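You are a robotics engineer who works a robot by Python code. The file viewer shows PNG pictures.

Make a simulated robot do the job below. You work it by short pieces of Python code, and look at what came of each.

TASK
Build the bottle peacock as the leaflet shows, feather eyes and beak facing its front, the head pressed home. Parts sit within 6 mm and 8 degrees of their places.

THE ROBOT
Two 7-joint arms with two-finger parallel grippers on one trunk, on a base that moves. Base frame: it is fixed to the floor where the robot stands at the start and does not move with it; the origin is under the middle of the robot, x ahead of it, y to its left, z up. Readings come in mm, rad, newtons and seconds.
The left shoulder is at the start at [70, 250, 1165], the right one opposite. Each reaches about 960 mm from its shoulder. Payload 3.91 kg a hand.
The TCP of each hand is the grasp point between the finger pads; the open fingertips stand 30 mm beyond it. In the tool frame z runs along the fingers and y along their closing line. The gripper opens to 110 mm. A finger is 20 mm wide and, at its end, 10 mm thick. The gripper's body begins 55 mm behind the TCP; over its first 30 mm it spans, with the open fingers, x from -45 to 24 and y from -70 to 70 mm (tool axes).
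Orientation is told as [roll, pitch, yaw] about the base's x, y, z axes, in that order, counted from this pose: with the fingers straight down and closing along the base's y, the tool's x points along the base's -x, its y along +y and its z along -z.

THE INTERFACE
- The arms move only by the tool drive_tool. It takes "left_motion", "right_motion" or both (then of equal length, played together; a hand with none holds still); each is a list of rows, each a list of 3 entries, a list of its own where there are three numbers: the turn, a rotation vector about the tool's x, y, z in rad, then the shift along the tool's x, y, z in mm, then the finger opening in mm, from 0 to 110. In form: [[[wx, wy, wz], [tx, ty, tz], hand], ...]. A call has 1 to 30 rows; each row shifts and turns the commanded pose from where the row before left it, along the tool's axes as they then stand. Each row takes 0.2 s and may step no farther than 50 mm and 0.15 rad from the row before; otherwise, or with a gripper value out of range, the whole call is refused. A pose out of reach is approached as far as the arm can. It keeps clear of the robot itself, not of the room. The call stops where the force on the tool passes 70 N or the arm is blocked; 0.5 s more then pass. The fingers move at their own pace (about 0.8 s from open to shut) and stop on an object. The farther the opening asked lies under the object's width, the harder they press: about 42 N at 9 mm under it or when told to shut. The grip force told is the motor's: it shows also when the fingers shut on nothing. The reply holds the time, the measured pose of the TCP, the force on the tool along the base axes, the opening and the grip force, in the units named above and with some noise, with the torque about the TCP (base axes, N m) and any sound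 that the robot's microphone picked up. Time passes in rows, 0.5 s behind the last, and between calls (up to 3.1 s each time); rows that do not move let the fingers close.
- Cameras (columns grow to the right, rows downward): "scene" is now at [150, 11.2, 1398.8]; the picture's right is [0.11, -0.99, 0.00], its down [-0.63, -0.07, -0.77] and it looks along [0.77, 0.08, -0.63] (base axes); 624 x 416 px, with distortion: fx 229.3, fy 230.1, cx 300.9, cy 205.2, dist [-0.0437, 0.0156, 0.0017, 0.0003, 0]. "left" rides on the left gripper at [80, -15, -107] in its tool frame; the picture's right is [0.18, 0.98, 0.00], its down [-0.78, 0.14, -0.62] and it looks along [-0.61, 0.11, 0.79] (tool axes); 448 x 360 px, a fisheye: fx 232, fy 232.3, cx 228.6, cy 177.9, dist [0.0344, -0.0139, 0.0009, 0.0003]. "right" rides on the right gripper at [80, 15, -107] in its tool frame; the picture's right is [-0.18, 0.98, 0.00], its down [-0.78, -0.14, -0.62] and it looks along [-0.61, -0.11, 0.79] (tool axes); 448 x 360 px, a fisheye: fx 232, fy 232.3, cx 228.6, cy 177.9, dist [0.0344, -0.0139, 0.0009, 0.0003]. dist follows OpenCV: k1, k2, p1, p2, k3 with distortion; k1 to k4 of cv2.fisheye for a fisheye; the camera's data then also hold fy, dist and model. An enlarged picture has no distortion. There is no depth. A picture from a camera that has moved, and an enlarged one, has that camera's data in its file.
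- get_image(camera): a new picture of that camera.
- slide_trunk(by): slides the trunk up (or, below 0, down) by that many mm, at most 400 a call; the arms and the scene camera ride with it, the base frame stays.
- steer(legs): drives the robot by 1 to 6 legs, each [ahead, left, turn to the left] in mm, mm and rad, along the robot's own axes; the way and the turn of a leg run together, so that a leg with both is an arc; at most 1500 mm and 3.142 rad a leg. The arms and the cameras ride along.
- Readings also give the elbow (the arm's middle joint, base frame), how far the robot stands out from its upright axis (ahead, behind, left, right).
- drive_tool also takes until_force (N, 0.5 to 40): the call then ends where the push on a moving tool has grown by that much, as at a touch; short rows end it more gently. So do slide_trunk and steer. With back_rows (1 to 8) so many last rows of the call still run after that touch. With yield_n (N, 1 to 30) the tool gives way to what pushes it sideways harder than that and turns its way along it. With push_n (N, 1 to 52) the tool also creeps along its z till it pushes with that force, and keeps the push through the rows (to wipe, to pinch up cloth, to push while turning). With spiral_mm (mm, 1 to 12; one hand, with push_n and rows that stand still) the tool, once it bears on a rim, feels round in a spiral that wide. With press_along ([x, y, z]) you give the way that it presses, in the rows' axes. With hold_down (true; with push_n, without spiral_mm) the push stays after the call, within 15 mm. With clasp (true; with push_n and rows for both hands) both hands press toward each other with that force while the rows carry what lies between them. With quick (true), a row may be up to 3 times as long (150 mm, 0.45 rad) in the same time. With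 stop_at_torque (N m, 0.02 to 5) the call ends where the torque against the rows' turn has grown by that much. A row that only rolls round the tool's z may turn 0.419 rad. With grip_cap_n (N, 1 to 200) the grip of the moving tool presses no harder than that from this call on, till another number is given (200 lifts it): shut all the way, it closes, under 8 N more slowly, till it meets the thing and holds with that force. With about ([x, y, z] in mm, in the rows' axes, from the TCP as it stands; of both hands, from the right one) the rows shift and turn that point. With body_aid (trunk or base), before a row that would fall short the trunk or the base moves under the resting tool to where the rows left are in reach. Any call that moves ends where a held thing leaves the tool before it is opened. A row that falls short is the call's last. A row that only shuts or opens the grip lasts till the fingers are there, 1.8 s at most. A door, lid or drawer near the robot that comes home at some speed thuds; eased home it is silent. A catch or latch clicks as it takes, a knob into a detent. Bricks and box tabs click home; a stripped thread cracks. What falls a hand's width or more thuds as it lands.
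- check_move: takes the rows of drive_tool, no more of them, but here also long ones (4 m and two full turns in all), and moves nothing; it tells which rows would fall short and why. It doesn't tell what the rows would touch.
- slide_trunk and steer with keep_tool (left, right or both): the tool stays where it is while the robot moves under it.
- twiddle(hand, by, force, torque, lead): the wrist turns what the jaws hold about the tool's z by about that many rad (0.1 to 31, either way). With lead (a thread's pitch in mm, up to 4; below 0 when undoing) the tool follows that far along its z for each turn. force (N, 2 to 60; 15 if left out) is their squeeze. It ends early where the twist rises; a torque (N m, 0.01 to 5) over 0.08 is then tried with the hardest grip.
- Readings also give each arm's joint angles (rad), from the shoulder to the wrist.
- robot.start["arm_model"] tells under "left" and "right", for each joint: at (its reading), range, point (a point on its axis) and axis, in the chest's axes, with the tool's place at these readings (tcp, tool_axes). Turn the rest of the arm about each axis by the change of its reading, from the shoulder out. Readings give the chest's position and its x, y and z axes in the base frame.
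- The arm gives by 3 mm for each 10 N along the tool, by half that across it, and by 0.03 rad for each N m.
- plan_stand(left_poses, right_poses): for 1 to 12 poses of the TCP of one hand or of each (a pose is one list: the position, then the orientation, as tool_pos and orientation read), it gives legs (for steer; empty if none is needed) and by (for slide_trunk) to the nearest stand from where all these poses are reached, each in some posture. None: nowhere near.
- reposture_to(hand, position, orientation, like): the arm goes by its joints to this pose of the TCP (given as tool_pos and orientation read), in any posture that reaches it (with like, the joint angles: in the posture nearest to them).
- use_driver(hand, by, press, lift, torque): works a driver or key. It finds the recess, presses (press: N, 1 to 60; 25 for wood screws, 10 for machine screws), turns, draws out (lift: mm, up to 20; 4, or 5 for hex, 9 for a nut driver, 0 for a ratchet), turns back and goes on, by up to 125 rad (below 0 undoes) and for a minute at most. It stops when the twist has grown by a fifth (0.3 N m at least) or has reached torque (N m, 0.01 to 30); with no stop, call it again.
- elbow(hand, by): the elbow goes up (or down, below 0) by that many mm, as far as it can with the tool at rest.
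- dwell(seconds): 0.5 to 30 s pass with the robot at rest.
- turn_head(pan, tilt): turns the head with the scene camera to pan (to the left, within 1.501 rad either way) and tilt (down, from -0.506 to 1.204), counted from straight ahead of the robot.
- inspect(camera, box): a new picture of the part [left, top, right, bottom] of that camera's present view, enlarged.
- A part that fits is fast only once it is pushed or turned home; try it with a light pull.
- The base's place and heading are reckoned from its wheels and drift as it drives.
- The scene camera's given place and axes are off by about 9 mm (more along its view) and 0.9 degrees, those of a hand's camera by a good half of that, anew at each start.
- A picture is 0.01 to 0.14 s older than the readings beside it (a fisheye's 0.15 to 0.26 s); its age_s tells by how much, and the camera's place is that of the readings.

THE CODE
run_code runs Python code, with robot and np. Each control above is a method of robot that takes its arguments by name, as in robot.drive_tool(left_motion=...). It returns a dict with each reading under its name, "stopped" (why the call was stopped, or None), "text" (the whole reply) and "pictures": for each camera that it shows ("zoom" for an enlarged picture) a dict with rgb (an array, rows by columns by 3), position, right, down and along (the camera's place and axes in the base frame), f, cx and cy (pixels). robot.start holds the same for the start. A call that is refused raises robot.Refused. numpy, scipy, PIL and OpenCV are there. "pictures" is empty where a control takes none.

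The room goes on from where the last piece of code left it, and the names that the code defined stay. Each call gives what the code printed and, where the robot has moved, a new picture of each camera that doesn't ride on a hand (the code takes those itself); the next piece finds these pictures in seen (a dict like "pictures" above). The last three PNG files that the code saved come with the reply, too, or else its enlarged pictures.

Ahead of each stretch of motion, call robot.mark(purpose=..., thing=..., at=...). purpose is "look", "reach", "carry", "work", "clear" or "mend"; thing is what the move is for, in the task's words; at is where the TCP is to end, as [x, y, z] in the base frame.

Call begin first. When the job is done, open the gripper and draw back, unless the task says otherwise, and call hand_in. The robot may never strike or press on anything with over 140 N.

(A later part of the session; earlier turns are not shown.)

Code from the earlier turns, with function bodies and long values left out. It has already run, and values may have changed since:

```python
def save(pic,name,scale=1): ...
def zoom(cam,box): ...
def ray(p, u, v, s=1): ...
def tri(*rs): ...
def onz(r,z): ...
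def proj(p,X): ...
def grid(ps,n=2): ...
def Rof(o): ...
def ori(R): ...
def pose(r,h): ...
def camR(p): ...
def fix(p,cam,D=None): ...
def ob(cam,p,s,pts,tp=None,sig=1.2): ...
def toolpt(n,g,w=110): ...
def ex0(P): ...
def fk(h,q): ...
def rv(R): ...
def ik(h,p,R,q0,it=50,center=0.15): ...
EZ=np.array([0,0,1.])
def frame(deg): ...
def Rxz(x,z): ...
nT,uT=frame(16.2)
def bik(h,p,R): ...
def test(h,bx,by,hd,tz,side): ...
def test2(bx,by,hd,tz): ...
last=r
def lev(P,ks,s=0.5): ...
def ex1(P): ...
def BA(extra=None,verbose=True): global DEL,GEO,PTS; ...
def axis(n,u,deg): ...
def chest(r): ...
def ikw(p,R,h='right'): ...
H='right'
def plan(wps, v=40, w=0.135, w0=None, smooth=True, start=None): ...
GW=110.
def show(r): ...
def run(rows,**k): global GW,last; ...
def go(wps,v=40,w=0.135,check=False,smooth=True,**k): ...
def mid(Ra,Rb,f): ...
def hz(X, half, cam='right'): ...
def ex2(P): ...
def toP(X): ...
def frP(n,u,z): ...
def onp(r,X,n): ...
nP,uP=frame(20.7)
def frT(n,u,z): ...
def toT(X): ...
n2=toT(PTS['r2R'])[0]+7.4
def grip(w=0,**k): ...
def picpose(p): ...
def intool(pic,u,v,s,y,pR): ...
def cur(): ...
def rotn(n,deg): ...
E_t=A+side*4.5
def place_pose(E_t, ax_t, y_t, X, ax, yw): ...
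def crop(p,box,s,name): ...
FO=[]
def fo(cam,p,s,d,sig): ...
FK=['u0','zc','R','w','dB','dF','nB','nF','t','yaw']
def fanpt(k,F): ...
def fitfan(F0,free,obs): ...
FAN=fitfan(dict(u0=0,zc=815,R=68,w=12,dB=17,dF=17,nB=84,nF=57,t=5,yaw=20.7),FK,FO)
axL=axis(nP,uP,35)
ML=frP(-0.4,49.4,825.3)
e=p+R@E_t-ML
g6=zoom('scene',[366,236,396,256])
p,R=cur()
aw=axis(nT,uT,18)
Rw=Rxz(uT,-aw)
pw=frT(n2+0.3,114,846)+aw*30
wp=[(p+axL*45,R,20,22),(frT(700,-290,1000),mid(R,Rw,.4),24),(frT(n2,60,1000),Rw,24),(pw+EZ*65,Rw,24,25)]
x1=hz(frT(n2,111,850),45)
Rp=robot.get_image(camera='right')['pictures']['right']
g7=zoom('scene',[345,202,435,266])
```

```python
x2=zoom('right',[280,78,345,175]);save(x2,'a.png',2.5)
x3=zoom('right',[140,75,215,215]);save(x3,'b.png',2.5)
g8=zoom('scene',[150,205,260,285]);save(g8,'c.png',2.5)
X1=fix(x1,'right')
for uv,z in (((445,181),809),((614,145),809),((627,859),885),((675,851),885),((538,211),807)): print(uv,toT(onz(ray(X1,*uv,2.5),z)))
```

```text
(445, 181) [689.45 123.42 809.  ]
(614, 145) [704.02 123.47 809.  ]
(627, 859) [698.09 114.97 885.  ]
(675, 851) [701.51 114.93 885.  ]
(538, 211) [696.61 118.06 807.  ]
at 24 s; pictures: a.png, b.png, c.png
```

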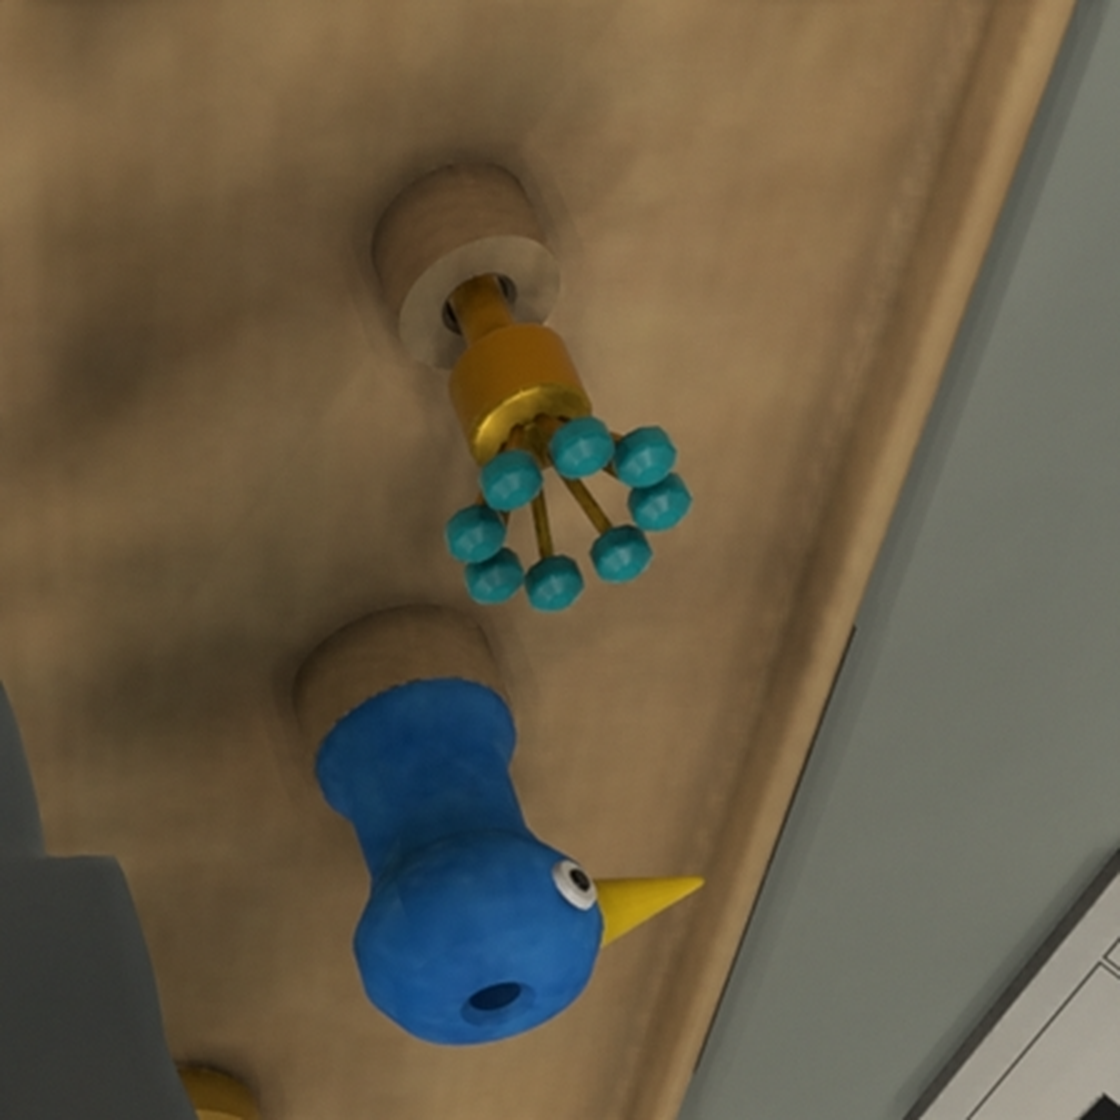

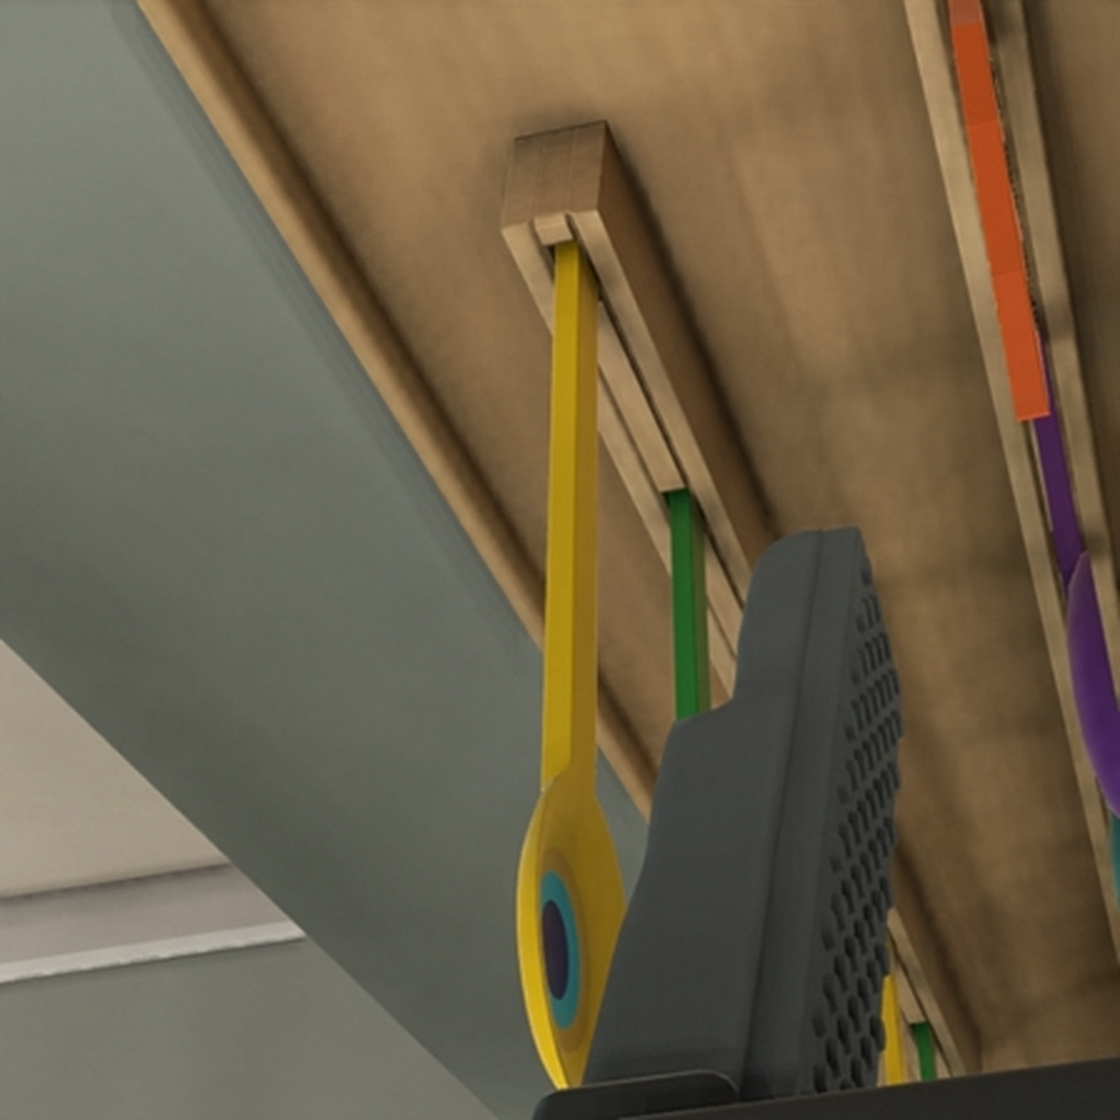

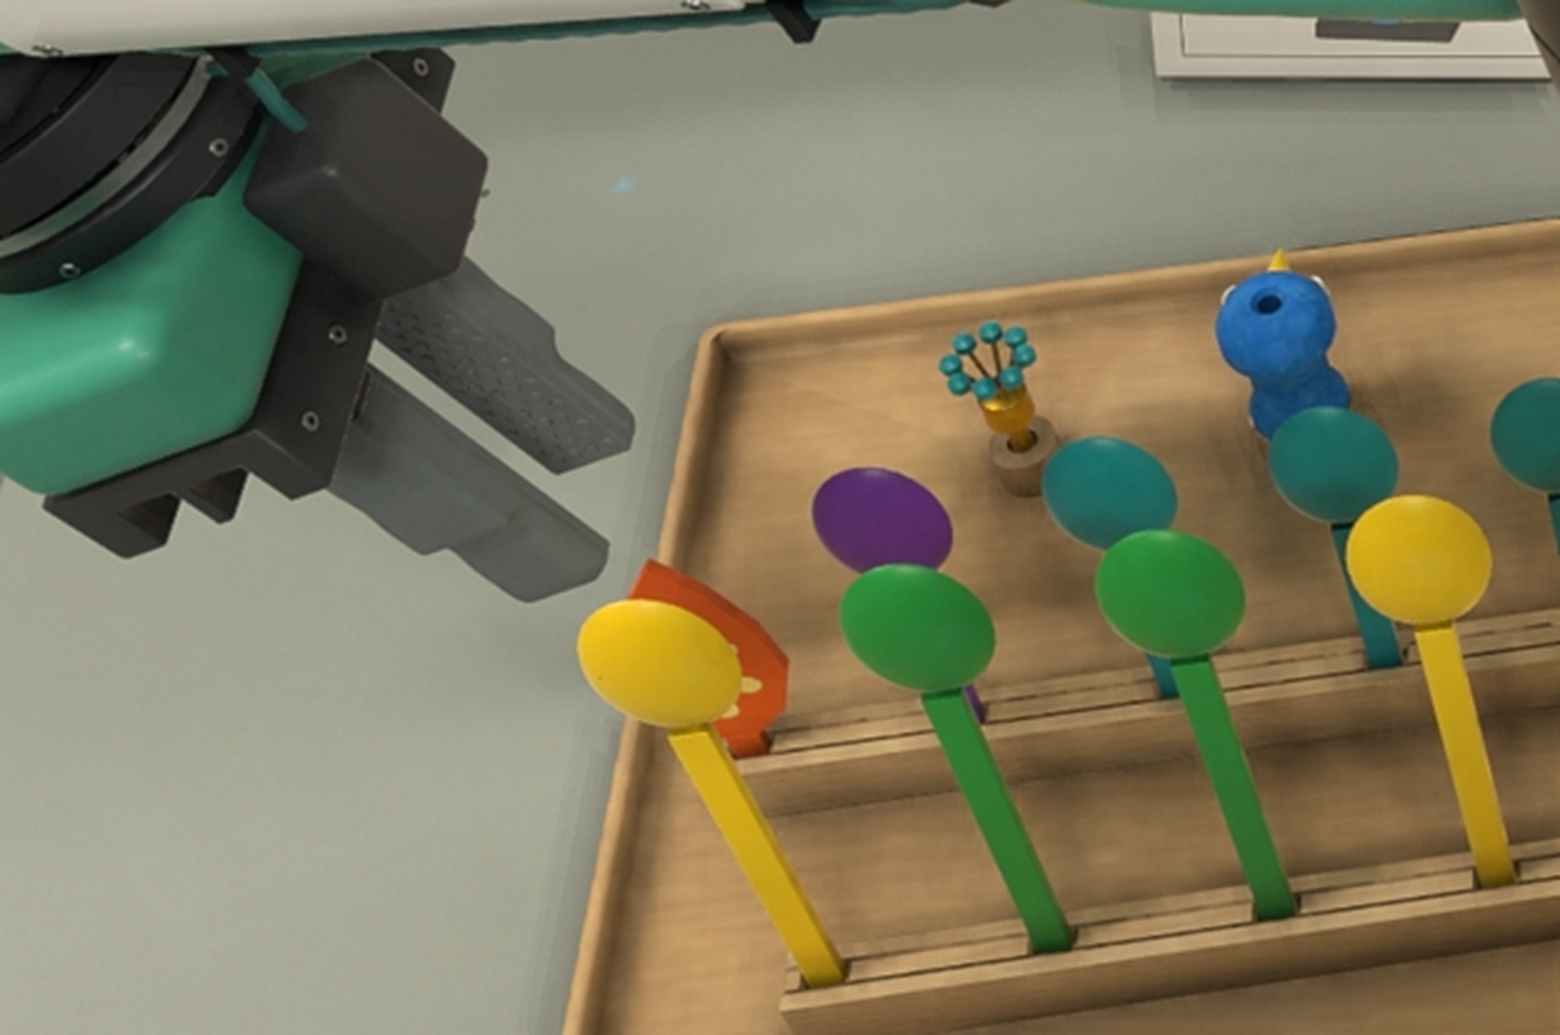

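```python
ob('right',x2,2.5,{'hole':(498,1002),'beak':(704,881),'cf':(474,534),'cb':(659,501)},None,1.5)
ob('right',x3,2.5,{'r1L':(501,228)});ob('right',x1,2.5,{'wLtip':(627,859)},None,2)
ob('scene',g8,2.5,{'r1L':(782,1002),'hole':(1267,302),'beak':(1281,248),'cf':(986,388),'cb':(990,331),'L1':(690,733),'L2':(944,697),'L3':(1190,659),'L4':(1434,628),'wLtip':(648,565)})
ob('scene',g8,2.5,{'T++@23.6':(558,473),'T-+@23.6':(630,448)},picpose(x1),1.2)
s=BA(ex2)
for k in ('L1','L2','L3','L4','L5','L6','L7','S4','S5','S6','wLtip','wRtip','r1L','r1R','r2R','red','hole','beak','cf','cb'): print(k,toT(PTS[k]))
X1=fix(x1,'right')
for uv,z in (((445,181),809),((614,145),809),((627,859),885),((675,851),885),((538,211),807)): print(uv,toT(onz(ray(X1,*uv,2.5),z)))
for k in ('dFL','dML','dFR','neck','sLbo'): print(k,toP(PTS[k]))
print(last['chest position'],last['chest axes'],last['robot x, y, heading'])
```

```text
scene [ 0.33 -0.15  0.89] [ -7.45 -13.68  11.02] +- [0.03 0.03 0.02] [0.31 0.39 0.29]
left [-0.15 -0.24 -0.25] [-1.12 -2.41 11.78] +- [0.05 0.04 0.05] [0.13 0.24 0.35]
right [-0.53 -0.23  0.14] [-3.54  1.29 -5.2 ] +- [0.04 0.03 0.04] [0.13 0.24 0.35]
geo [  9.75   0.93  31.07  23.33  45.91  25.23 -62.95] rms 0.6373763112446719
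[('right', 'cf', [4.3, -1.4]), ('right', 'r1L', [0.1, 2.4]), ('left', 'hole', [-0.3, 2.3])]
L1 [636.11  85.36 903.67]
L2 [636.54  33.49 903.87]
L3 [636.47 -18.46 903.89]
L4 [636.81 -70.49 903.82]
L5 [ 636.35 -122.77  903.82]
L6 [ 636.76 -174.88  903.88]
L7 [ 636.81 -226.73  903.82]
S4 [696.75 -96.99 861.81]
S5 [ 695.83 -148.85  863.61]
S6 [ 693.75 -200.35  866.91]
wLtip [697.92 111.68 881.52]
wRtip [ 696.82 -252.6   883.96]
r1L [624.73  95.55 806.05]
r1R [ 623.22 -236.24  806.71]
r2R [ 688.11 -262.17  806.95]
red [ 796.05 -217.09  795.2 ]
hole [786.07 -20.01 842.11]
beak [816.73 -19.86 828.03]
cf [777.24  54.28 832.77]
cb [795.82  55.18 833.39]
(445, 181) [689.46 123.38 809.  ]
(614, 145) [704.01 123.42 809.  ]
(627, 859) [698.09 114.97 885.  ]
(675, 851) [701.51 114.92 885.  ]
(538, 211) [696.61 118.01 807.  ]
dFL [-18.3   93.3  799.45]
dML [ 33.97  85.72 799.68]
dFR [-29.42 -79.75 799.36]
neck [ -0.22   0.04 927.87]
sLbo [  7.15  58.84 820.37]
[156.1, -113.2, 1226.5] [[0.8604, 0.5095, -0.0042], [-0.5096, 0.8604, -0.0019], [0.0026, 0.0037, 1.0]] [151.6, -117.7, 0.538]
at 24 s; pictures: none, as the robot has not moved
```

```python
pw=frT(697.1,114,845)+aw*30
go([(pw+EZ*25,Rw,22),(pw,Rw,18,18)],v=25)
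grip(0)
robot.mark(purpose='carry',thing='second wing',at=frP(0,-95,890).tolist())
p,R=cur();PG=(p,R)
go([(p+EZ*30,R,0,15),(p+EZ*70,R,0,28)])
x4=hz(cur()[0]+cur()[1]@[12,0,70],40);g9=hz(frT(697,112,900),28,'scene')
save(x4,'a.png',2.5);save(g9,'b.png',2.5)
```

```text
t 25.8 stop None p [634.1, 310.2, 873.3] F [-0.8, 0.1, 0.7] T [0.02, -0.04, -0.02] w 17.5 g 0.0 q [ 1.37 -0.29 -1.78  0.71 -1.67  1.62 -0.29]
  >> ["right joints allow a turn about the tool's z of: [3.316, -2.618]"]
  rows 5 err [-1.35 -2.14 -1.57] [-0.21  0.33  0.35]
t 26.6 stop None p [634.8, 311.7, 872.9] F [0.5, -0.3, 1.5] T [-0.02, -0.02, 0.03] w 2.6 g 42.7 q [ 1.37 -0.29 -1.78  0.71 -1.67  1.63 -0.3 ]
  >> ["right joints allow a turn about the tool's z of: [3.316, -2.618]"]
t 28.0 stop None p [634.2, 310.1, 944.6] F [0.0, 0.3, -0.5] T [0.03, 0.0, 0.02] w 2.6 g 41.9 q [ 1.48 -0.24 -1.73  0.82 -1.62  1.71 -0.25]
  >> ["right joints allow a turn about the tool's z of: [3.316, -2.618]"]
  rows 5 err [ 0.97  0.55 -0.32] [ 0.05  0.08 -0.06]
at 28 s; pictures: scene, a.png, b.png
```

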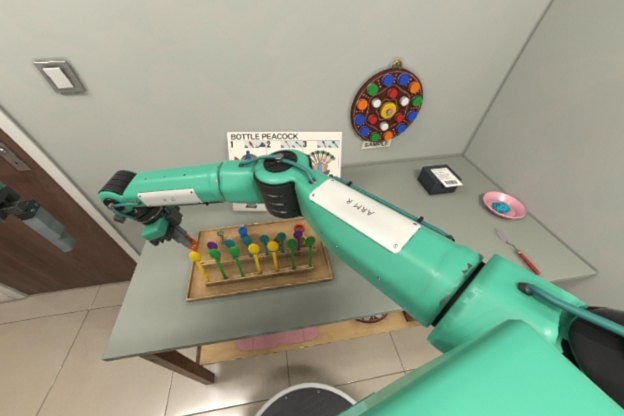

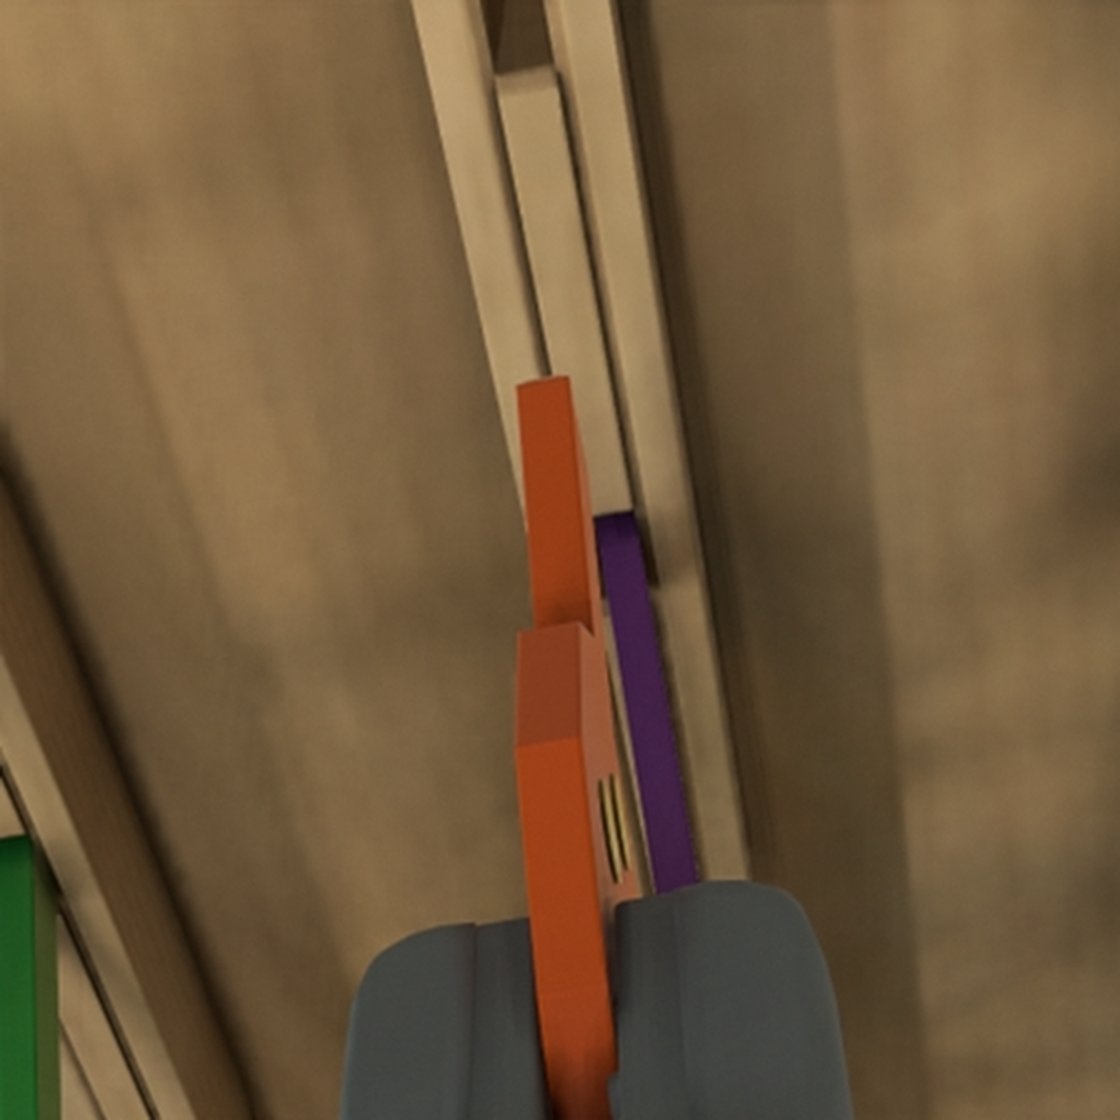

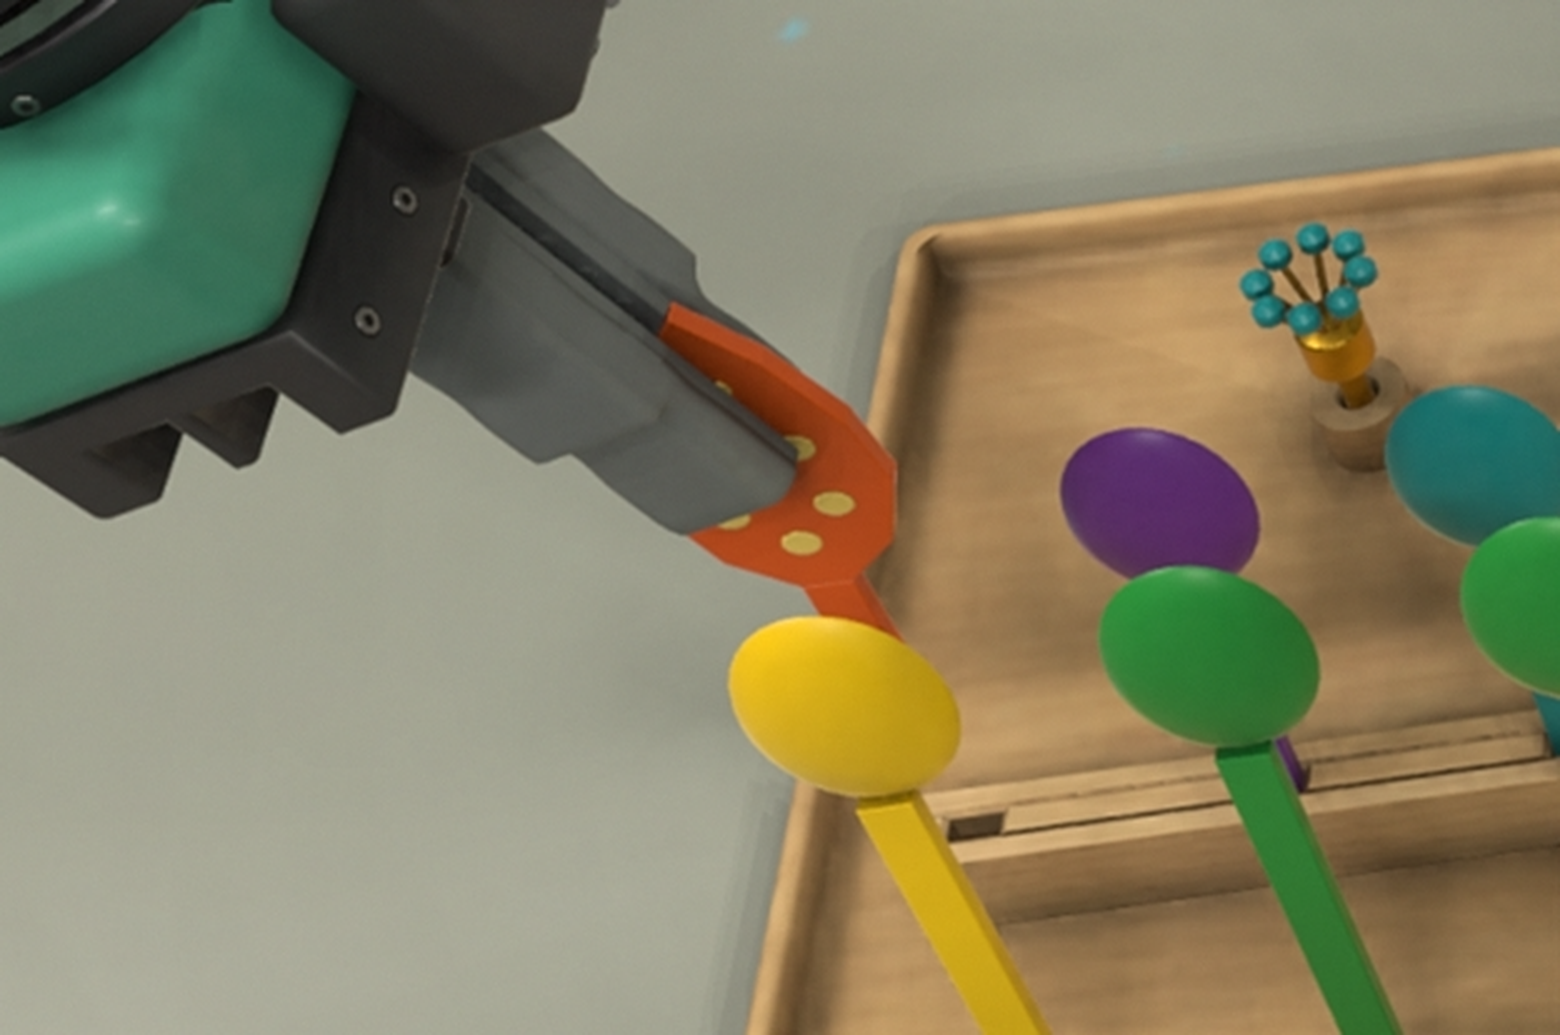

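```python
pR=picpose(x4);G9=fix(g9,'scene')
A=intool(G9,806,588,2.5,-1.75,pR);B=intool(G9,859,581,2.5,-1.75,pR);T=intool(G9,664,325,2.5,-1.75,pR);print(A,B,T)
Sh=(A+B)/2;ax_t=(T-Sh)/np.linalg.norm(T-Sh);print(np.degrees(np.arctan2(ax_t[0],-ax_t[2])),np.linalg.norm(T-Sh))
E_t=Sh-ax_t*25.5;E_t[1]=0.3;print(E_t)
def tray_(pic,u,v,s,pR):
    o,d=ray(pic,u,v,s);return pR[1].T@(o-pR[0]),pR[1].T@d
for uv in ((517,385),(569,377)):
    o,d=tray_(fix(x4,'right'),*uv,2.5,pR);print(onp((o,d),E_t+ax_t*3,ax_t)-E_t)
def still(n=2): return [[[0,0,0],[0,0,0],GW]]*n
def go(wps,v=40,w=0.135,check=False,smooth=True,settle=0,**k):
    rows=plan(wps,v,w,smooth=smooth)
    rows+=[[[0,0,0],[0,0,0],rows[-1][2]]]*settle
    if check:
        print(len(rows),robot.check_move(**{H+'_motion':rows[:30]})['text']);return
    r=run(rows,**k); p,R=cur()
    print('  rows',len(rows),'err',p-wps[-1][0],np.degrees(rv(R@wps[-1][1].T)))
    return r
def show(r):
    print('t',r['time'],'p',r[H+'_tool_pos'],'F',r[H+'_ft_force'],'T',r[H+'_torque'],'w',r[H+'_width'],'g',r[H+'_grip_force'],'q',np.round(r[H+'_joint angles'],2))
    ex=[l[:150] for l in r['text'].split('\n') if not l.startswith(('time','left_','right_','right joints allow','trunk travel','robot x','stands out','chest','head pan'))]
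    if ex: print('  >>',ex)
axR=axis(nP,uP,-35); MR=frP(0,-51,825.3)
pt,Rt=place_pose(E_t,ax_t,[0,1,0],MR+axR*14,axR,nP);print(toP(pt),np.degrees(ori(Rt)))
p,R=cur()
wp=[(p+EZ*75-uT*15,R,0),(frT(700,-200,1045),mid(R,Rt,.5),0,45),(frP(0,-75,1035),mid(R,Rt,.9),0),(pt+axR*25+EZ*25,Rt,0,35),(pt,Rt,0,18)]
go(wp,check=True)
go(wp,settle=2)
x5=hz(MR,25);g10=hz(MR+EZ*20,24,'scene')
save(x5,'a.png',2.5);save(g10,'b.png',2.5)
```

```text
[12.06 -1.75 60.83] [ 4.23 -1.75 63.49] [-12.27  -1.75  -4.36]
-17.061132041325603 69.57739378161045
[15.63  0.3  86.54]
[ 6.24 -1.63 -5.05]
[ 6.11  1.79 -5.01]
[  -0.3  -100.55  914.28] [  0.    17.94 -69.3 ]
25 every row is in reach
t 34.4 p [814.6, -404.9, 910.6] F [0.4, 0.4, -0.4] T [0.01, 0.01, 0.02] w 2.6 g 42.2 q [ 1.24  1.64 -1.61  1.71 -1.26  1.13 -1.44]
  rows 27 err [ 0.26 -0.72 -4.45] [ 0.17 -0.17 -0.45]
at 34 s; pictures: scene, a.png, b.png
```

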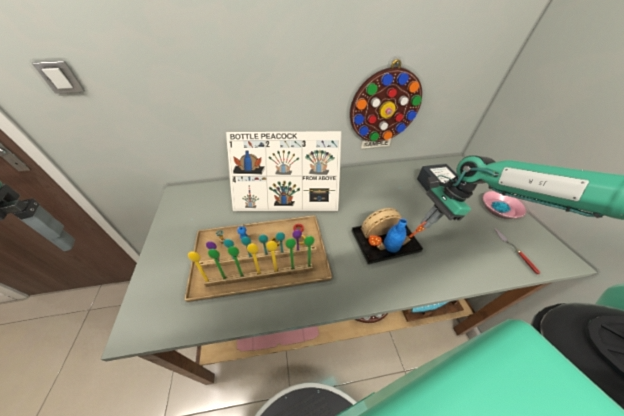

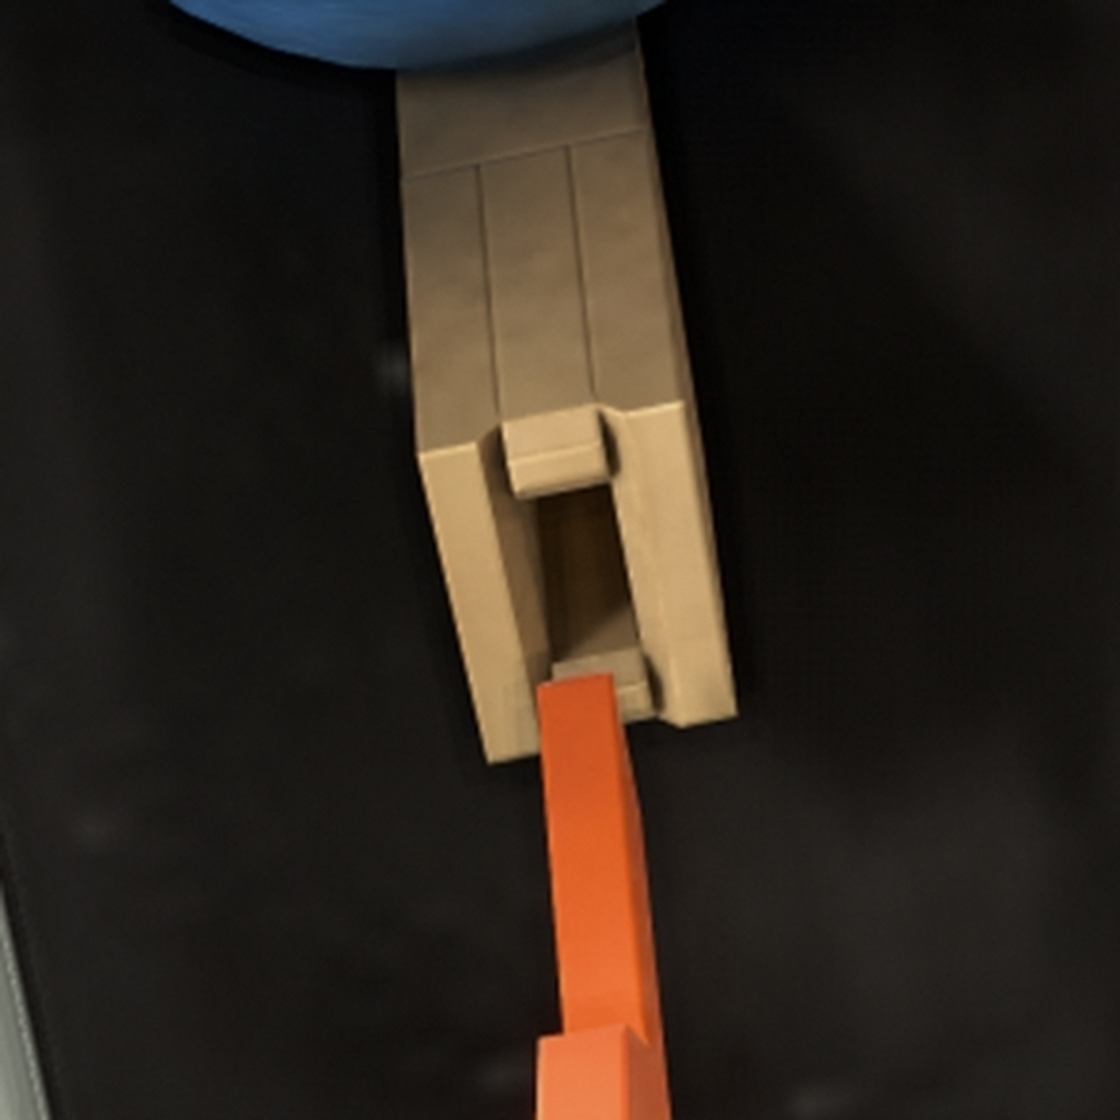

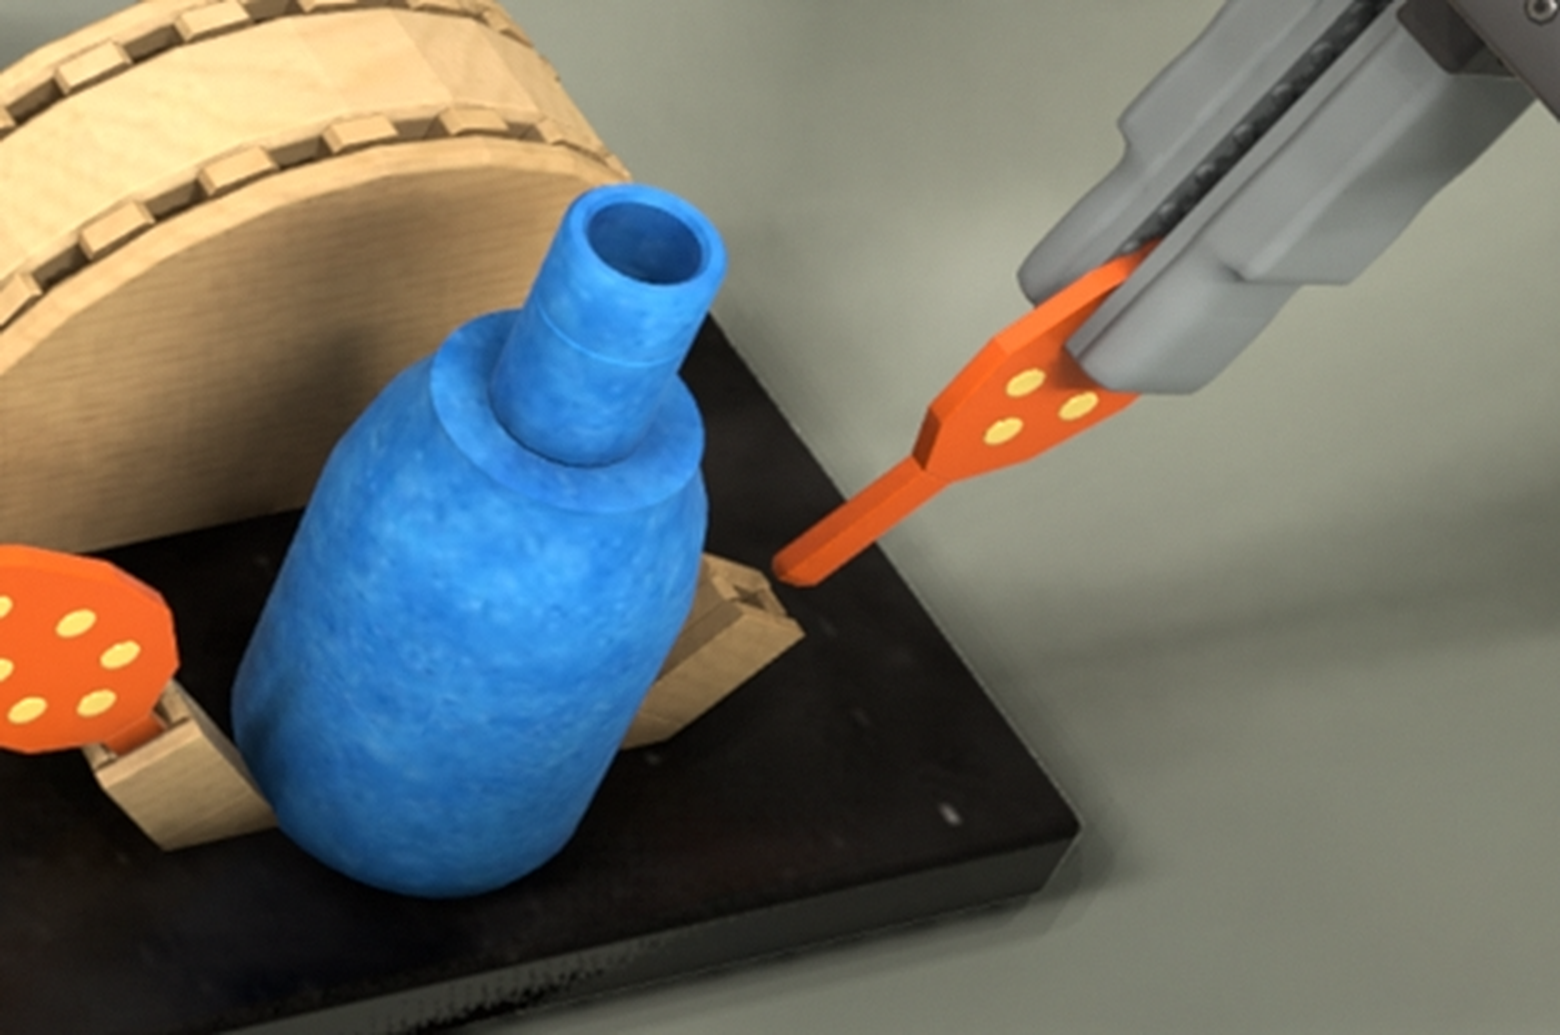

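```python
Rp=robot.get_image(camera='right')['pictures']['right'];save(Rp,'a.png',2)
x6=hz(frP(72,-20,875),62);save(x6,'b.png',2.5)
x7=hz(frP(-10,-20,850),75);save(x7,'c.png',2.5)
X5=fix(x5,'right');G10=fix(g10,'scene');pR=picpose(x5)
print(toP(tri(ray(X5,488,764,2.5),ray(G10,804,632,2.5))[0]),tri(ray(X5,488,764,2.5),ray(G10,804,632,2.5))[1])
print(toP(tri(ray(X5,419,454,2.5),ray(G10,741,613,2.5))[0]),tri(ray(X5,419,454,2.5),ray(G10,741,613,2.5))[1])
print(toP(tri(ray(X5,682,402,2.5),ray(G10,706,552,2.5))[0]),tri(ray(X5,682,402,2.5),ray(G10,706,552,2.5))[1])
X,e=tri(ray(X5,538,686,2.5),ray(G10,781,577,2.5));print('stem corner',toP(X),e,pR[1].T@(X-pR[0]))
for uv in ((781,577),(812,585),(926,470),(947,482)): print(uv,intool(G10,*uv,2.5,-1.7,pR))
```

```text
[ -5.85 -58.87 823.57] [1.0, 1.0]
[ -5.63 -44.89 832.9 ] [0.9, 0.9]
[  6.24 -45.31 833.52] [1.4, 1.4]
stem corner [ -1.49 -55.25 832.78] [0.1, 0.1] [19.94 -1.84 87.52]
(781, 577) [19.47 -1.7  87.78]
(812, 585) [11.48 -1.7  89.75]
(926, 470) [10.71 -1.7  61.51]
(947, 482) [ 4.08 -1.7  64.29]
at 34 s; pictures: a.png, b.png, c.png
```

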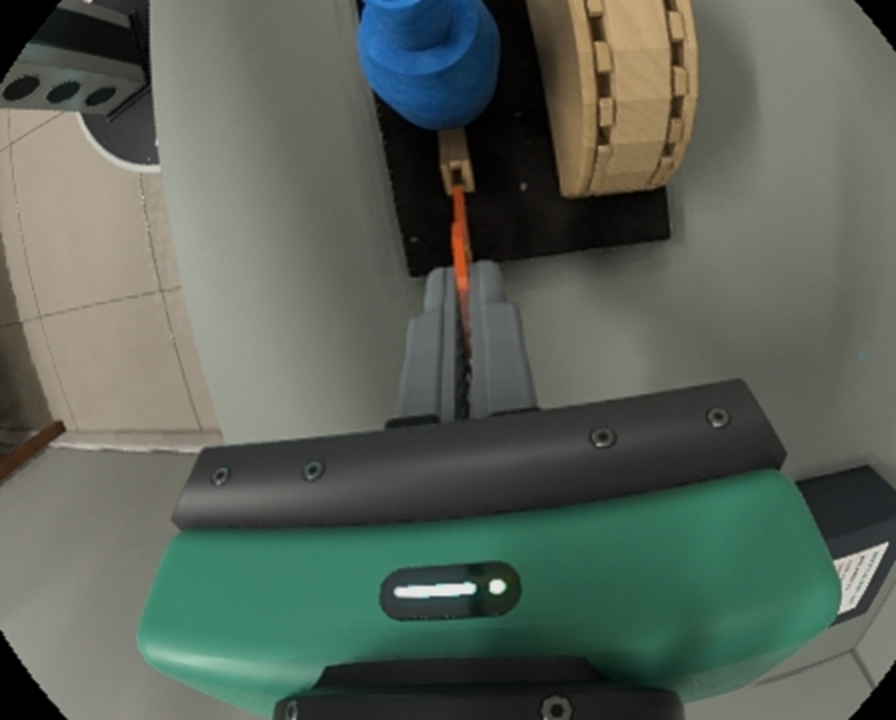

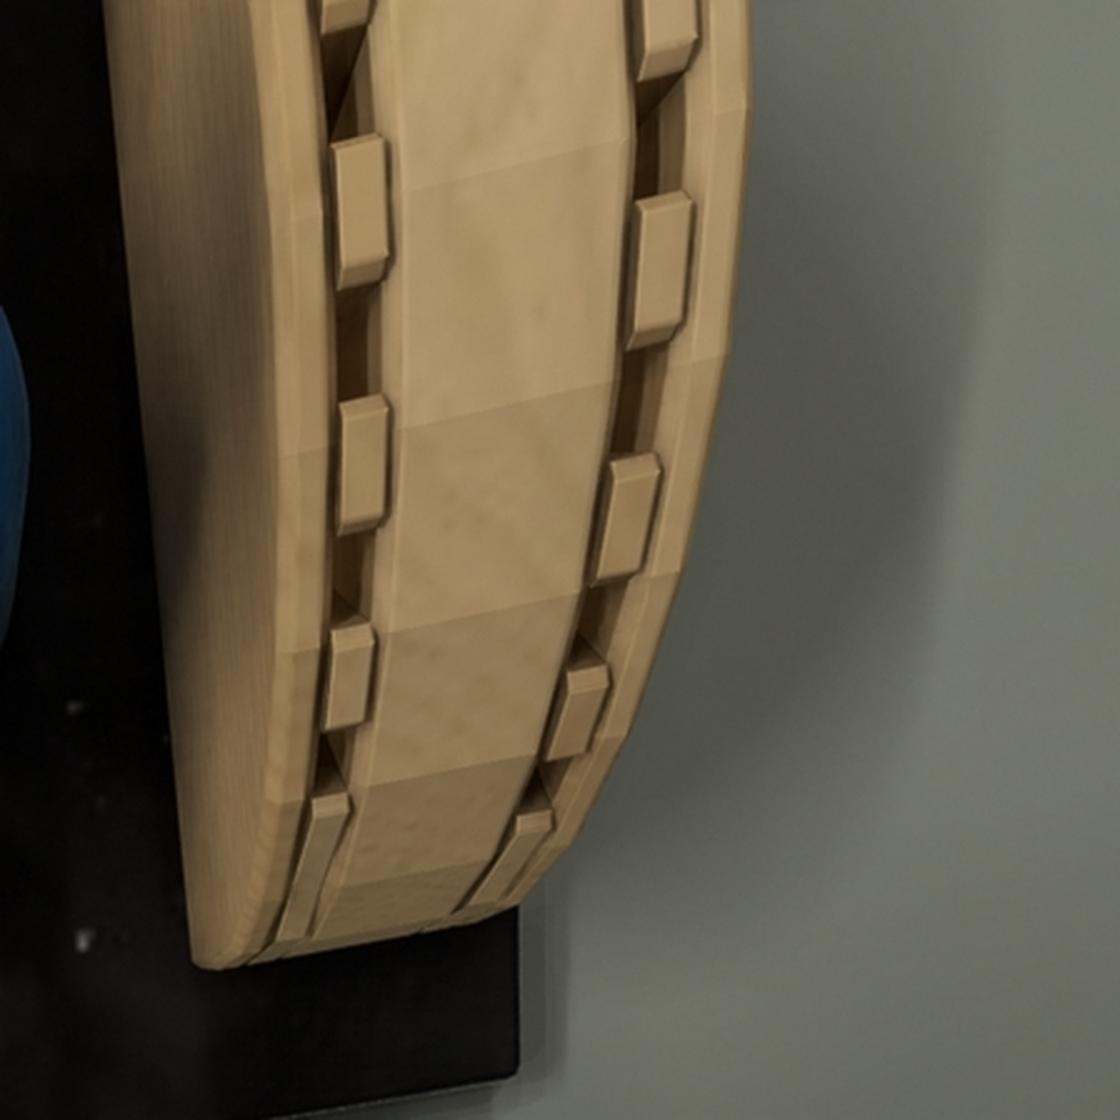

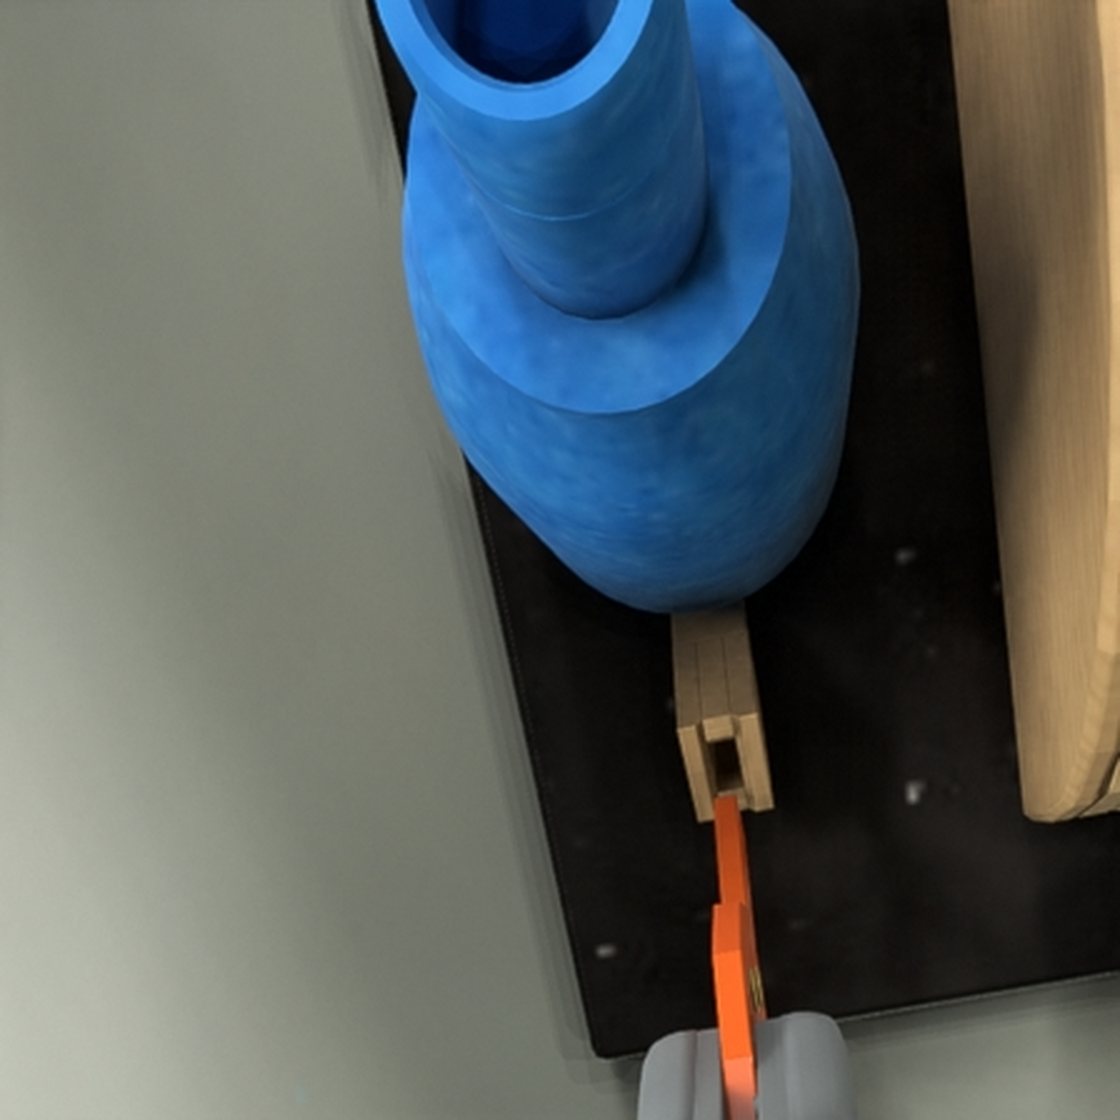

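```python
ob('right',x7,2.5,{'dFR':(605,951)},None,1.2)
ob('scene',g10,2.5,{'dFR':(949,813),'neck':(645,235),'sRfo':(804,632)})
ob('right',x5,2.5,{'sRfo':(488,764)},None,3)
d6={'F2rf':(324,9),'F3lf':(336,146),'F3lb':(384,136),'F3rf':(342,268),'F3rb':(388,256),'F4lf':(343,410),'F4lb':(388,403),'F4rf':(340,525),'F4rb':(384,516),'F5lf':(332,646),'F5lb':(374,641),'F5rf':(326,730),'F5rb':(366,723),'F6lf':(313,813),'F6lb':(349,810),
'B3rf':(647,55),'B3rb':(697,36),'B4lf':(641,210),'B4lb':(691,199),'B4rf':(635,333),'B4rb':(683,318),'B5lf':(616,474),'B5lb':(661,468),'B5rf':(599,579),'B5rb':(641,569),'B6lf':(570,688),'B6lb':(609,684),'B6rf':(551,760),'B6rb':(588,753),'B7lf':(518,832),'B7lb':(552,829)}
fo('right',x6,2.5,d6,0.2)
for c,p,s_,k,uv,sg in FO: ob(c,p,s_,{'f'+k:uv},None,1.5 if s_==2.5 else 0.8)
s=BA(ex2)
for k in ('dFL','dML','dFR','neck','sLbo','sRfo'): print(k,toP(PTS[k]))
FAN=fitfan(FAN,FK,FO)
for k in sorted(PTS):
    if k[0]=='f' and k[1] in 'BF' and k[-1]=='f': print(k,toP(PTS[k]),toP(fanpt(k[1:],FAN))-toP(PTS[k]))
```

```text
scene [ 0.33 -0.35  0.92] [ -5.75 -13.45  11.71] +- [0.03 0.03 0.02] [0.26 0.37 0.28]
left [-0.1  -0.18 -0.27] [-1.21 -2.41 12.2 ] +- [0.05 0.04 0.05] [0.13 0.24 0.35]
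right [-0.46 -0.05  0.18] [-3.98  1.51 -4.63] +- [0.04 0.03 0.03] [0.12 0.24 0.32]
geo [  9.71   0.78  31.12  23.4   45.71  25.11 -62.75] rms 0.8009079553655761
[('scene', 'S-2', [-2.4, -0.7]), ('scene', 'S-1', [-2.6, -0.7]), ('right', 'a_wingslot', [-0.3, -2.1]), ('right', 'cf', [4.1, -0.7]), ('right', 'r1L', [-1.0, 3.0]), ('left', 'hole', [-0.3, 2.7]), ('scene', 'T-+@25.7', [2.0, 0.1]), ('right', 'wRtip', [0.2, -2.3]), ('right', 'dFL', [-0.5, -2.3]), ('right', 'dML', [0.4, -2.6]), ('scene', 'S+2', [2.1, 0.1]), ('right', 'hole', [-2.2, -0.7]), ('right', 'fF3lf', [1.8, 2.4]), ('right', 'fB2lb', [0.6, -2.1]), ('right', 'fB3rf', [-2.1, 0.1])]
dFL [-17.97  94.32 799.54]
dML [ 34.08  87.03 799.9 ]
dFR [-28.89 -77.74 799.16]
neck [  0.26   1.35 927.66]
sLbo [  7.2   60.37 821.29]
sRfo [ -5.21 -58.55 821.91]
{'u0': (0.09, 0.1), 'zc': (816.52, 0.57), 'R': (70.89, 0.55), 'w': (11.04, 0.1), 'dB': (16.63, 0.13), 'dF': (16.66, 0.13), 'nB': (86.27, 0.09), 'nF': (58.49, 0.06), 't': (4.46, 0.08), 'yaw': (21.63, 0.07)} rms 1.7880775622014935
fB0rf [ 82.49  59.58 858.79] [ 0.6  -0.37 -0.82]
fB1lf [ 83.61  51.51 866.38] [-0.4   0.58  0.03]
fB1rf [ 83.21  45.   873.24] [ 0.11 -0.06 -0.47]
fB2lf [ 84.41  34.38 877.55] [-0.94  1.32  1.28]
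fB2rf [ 83.33  26.77 883.19] [ 0.28  0.25 -0.33]
fB3lf [ 84.82  15.13 884.32] [-1.03  1.31  1.7 ]
fB3rf [ 83.98   6.91 887.87] [-0.04  0.06 -0.46]
fB4lf [ 84.43  -4.32 887.36] [-0.31  0.24  0.05]
fB4rf [ 84.49 -13.51 886.11] [-0.22 -0.04 -0.09]
fB5lf [ 85.18 -24.12 881.96] [-0.73 -0.01  0.9 ]
fF0rf [ 55.32  52.75 866.37] [ 0.1  -0.53 -0.54]
fF1lf [ 56.1   43.58 872.68] [-0.55  0.39  0.48]
fF1rf [ 55.01  36.92 879.84] [ 0.67 -0.98 -1.4 ]
fF2lf [ 56.48  25.23 881.95] [-0.64  0.7   1.15]
fF2rf [ 56.09  16.97 886.05] [-0.1  -0.24 -0.19]
fF3lf [ 56.37   6.2  887.29] [-0.2  -0.4   0.17]
fF3rf [ 56.43  -3.27 887.66] [-0.1  -0.54 -0.2 ]
fF4lf [ 56.45 -14.15 885.87] [ 0.05 -0.59 -0.01]
fF4rf [ 56.49 -23.43 883.07] [ 0.16 -0.51  0.04]
at 34 s; pictures: none, as the robot has not moved
```

```python
X5=fix(x5,'right');G10=fix(g10,'scene');pR=picpose(x5)
C=np.array([onp(ray(X5,*uv,2.5),PTS['sRfo']+EZ*0.3,axR) for uv in ((419,454),(682,402),(488,764),(738,714))]);print(toP(C),toP(C.mean(0)))
cs=[intool(G10,*uv,2.5,-1.7,pR) for uv in ((781,577),(812,585),(926,470),(947,482))];print(np.array(cs))
e2=[onp(tray_(X5,*uv,2.5,pR),cs[0],ax_t) for uv in ((538,686),(612,673))];print(e2)
side=np.cross([0,1,0],ax_t); side*=np.sign(side[0])
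E_t=(e2[0]+e2[1])/2-side*4.2-ax_t*1.5;print(E_t)
MR=C.mean(0)
p1,Rt=place_pose(E_t,ax_t,[0,1,0],MR+axR*5,axR,nP)
print('move',toP(p1)-toP(cur()[0]))
go([(p1,Rt,0),(p1-axR*30,Rt,0)],v=4,until_force=8)
p,R=cur();e=p+R@E_t-MR;print('depth',-e@axR,'lat',e@axis(nP,uP,55),e@nP)
g11=hz(MR+EZ*20,24,'scene');save(g11,'a.png',2)
```

```text
[[ -4.84 -44.49 832.06]
 [  7.48 -44.54 832.02]
 [ -4.93 -58.34 822.36]
 [  7.63 -58.28 822.4 ]] [  1.33 -51.41 827.21]
[[21.82 -1.7  88.06]
 [13.9  -1.7  90.03]
 [13.06 -1.7  61.89]
 [ 6.48 -1.7  64.66]]
[array([19.43, -1.65, 88.8 ]), array([19.39,  1.88, 88.81])]
[15.83  0.11 91.47]
move [1.53 3.8  3.62]
t 36.1 p [815.2, -398.7, 909.1] F [-0.5, 0.3, 0.4] T [-0.02, -0.02, 0.0] w 2.6 g 42.0 q [ 1.24  1.63 -1.61  1.72 -1.27  1.13 -1.43]
  >> ["stopped in row 6 (right hand): the force on the tool changed by as much as was asked; the commanded pose now lies on the row's line, as far along as t"]
  rows 10 err [  4.74 -13.78  20.02] [0.21 0.01 0.11]
depth 0.2874754601356298 lat -0.12759443871048073 -0.4232733218246717
at 36 s; pictures: scene, a.png
```

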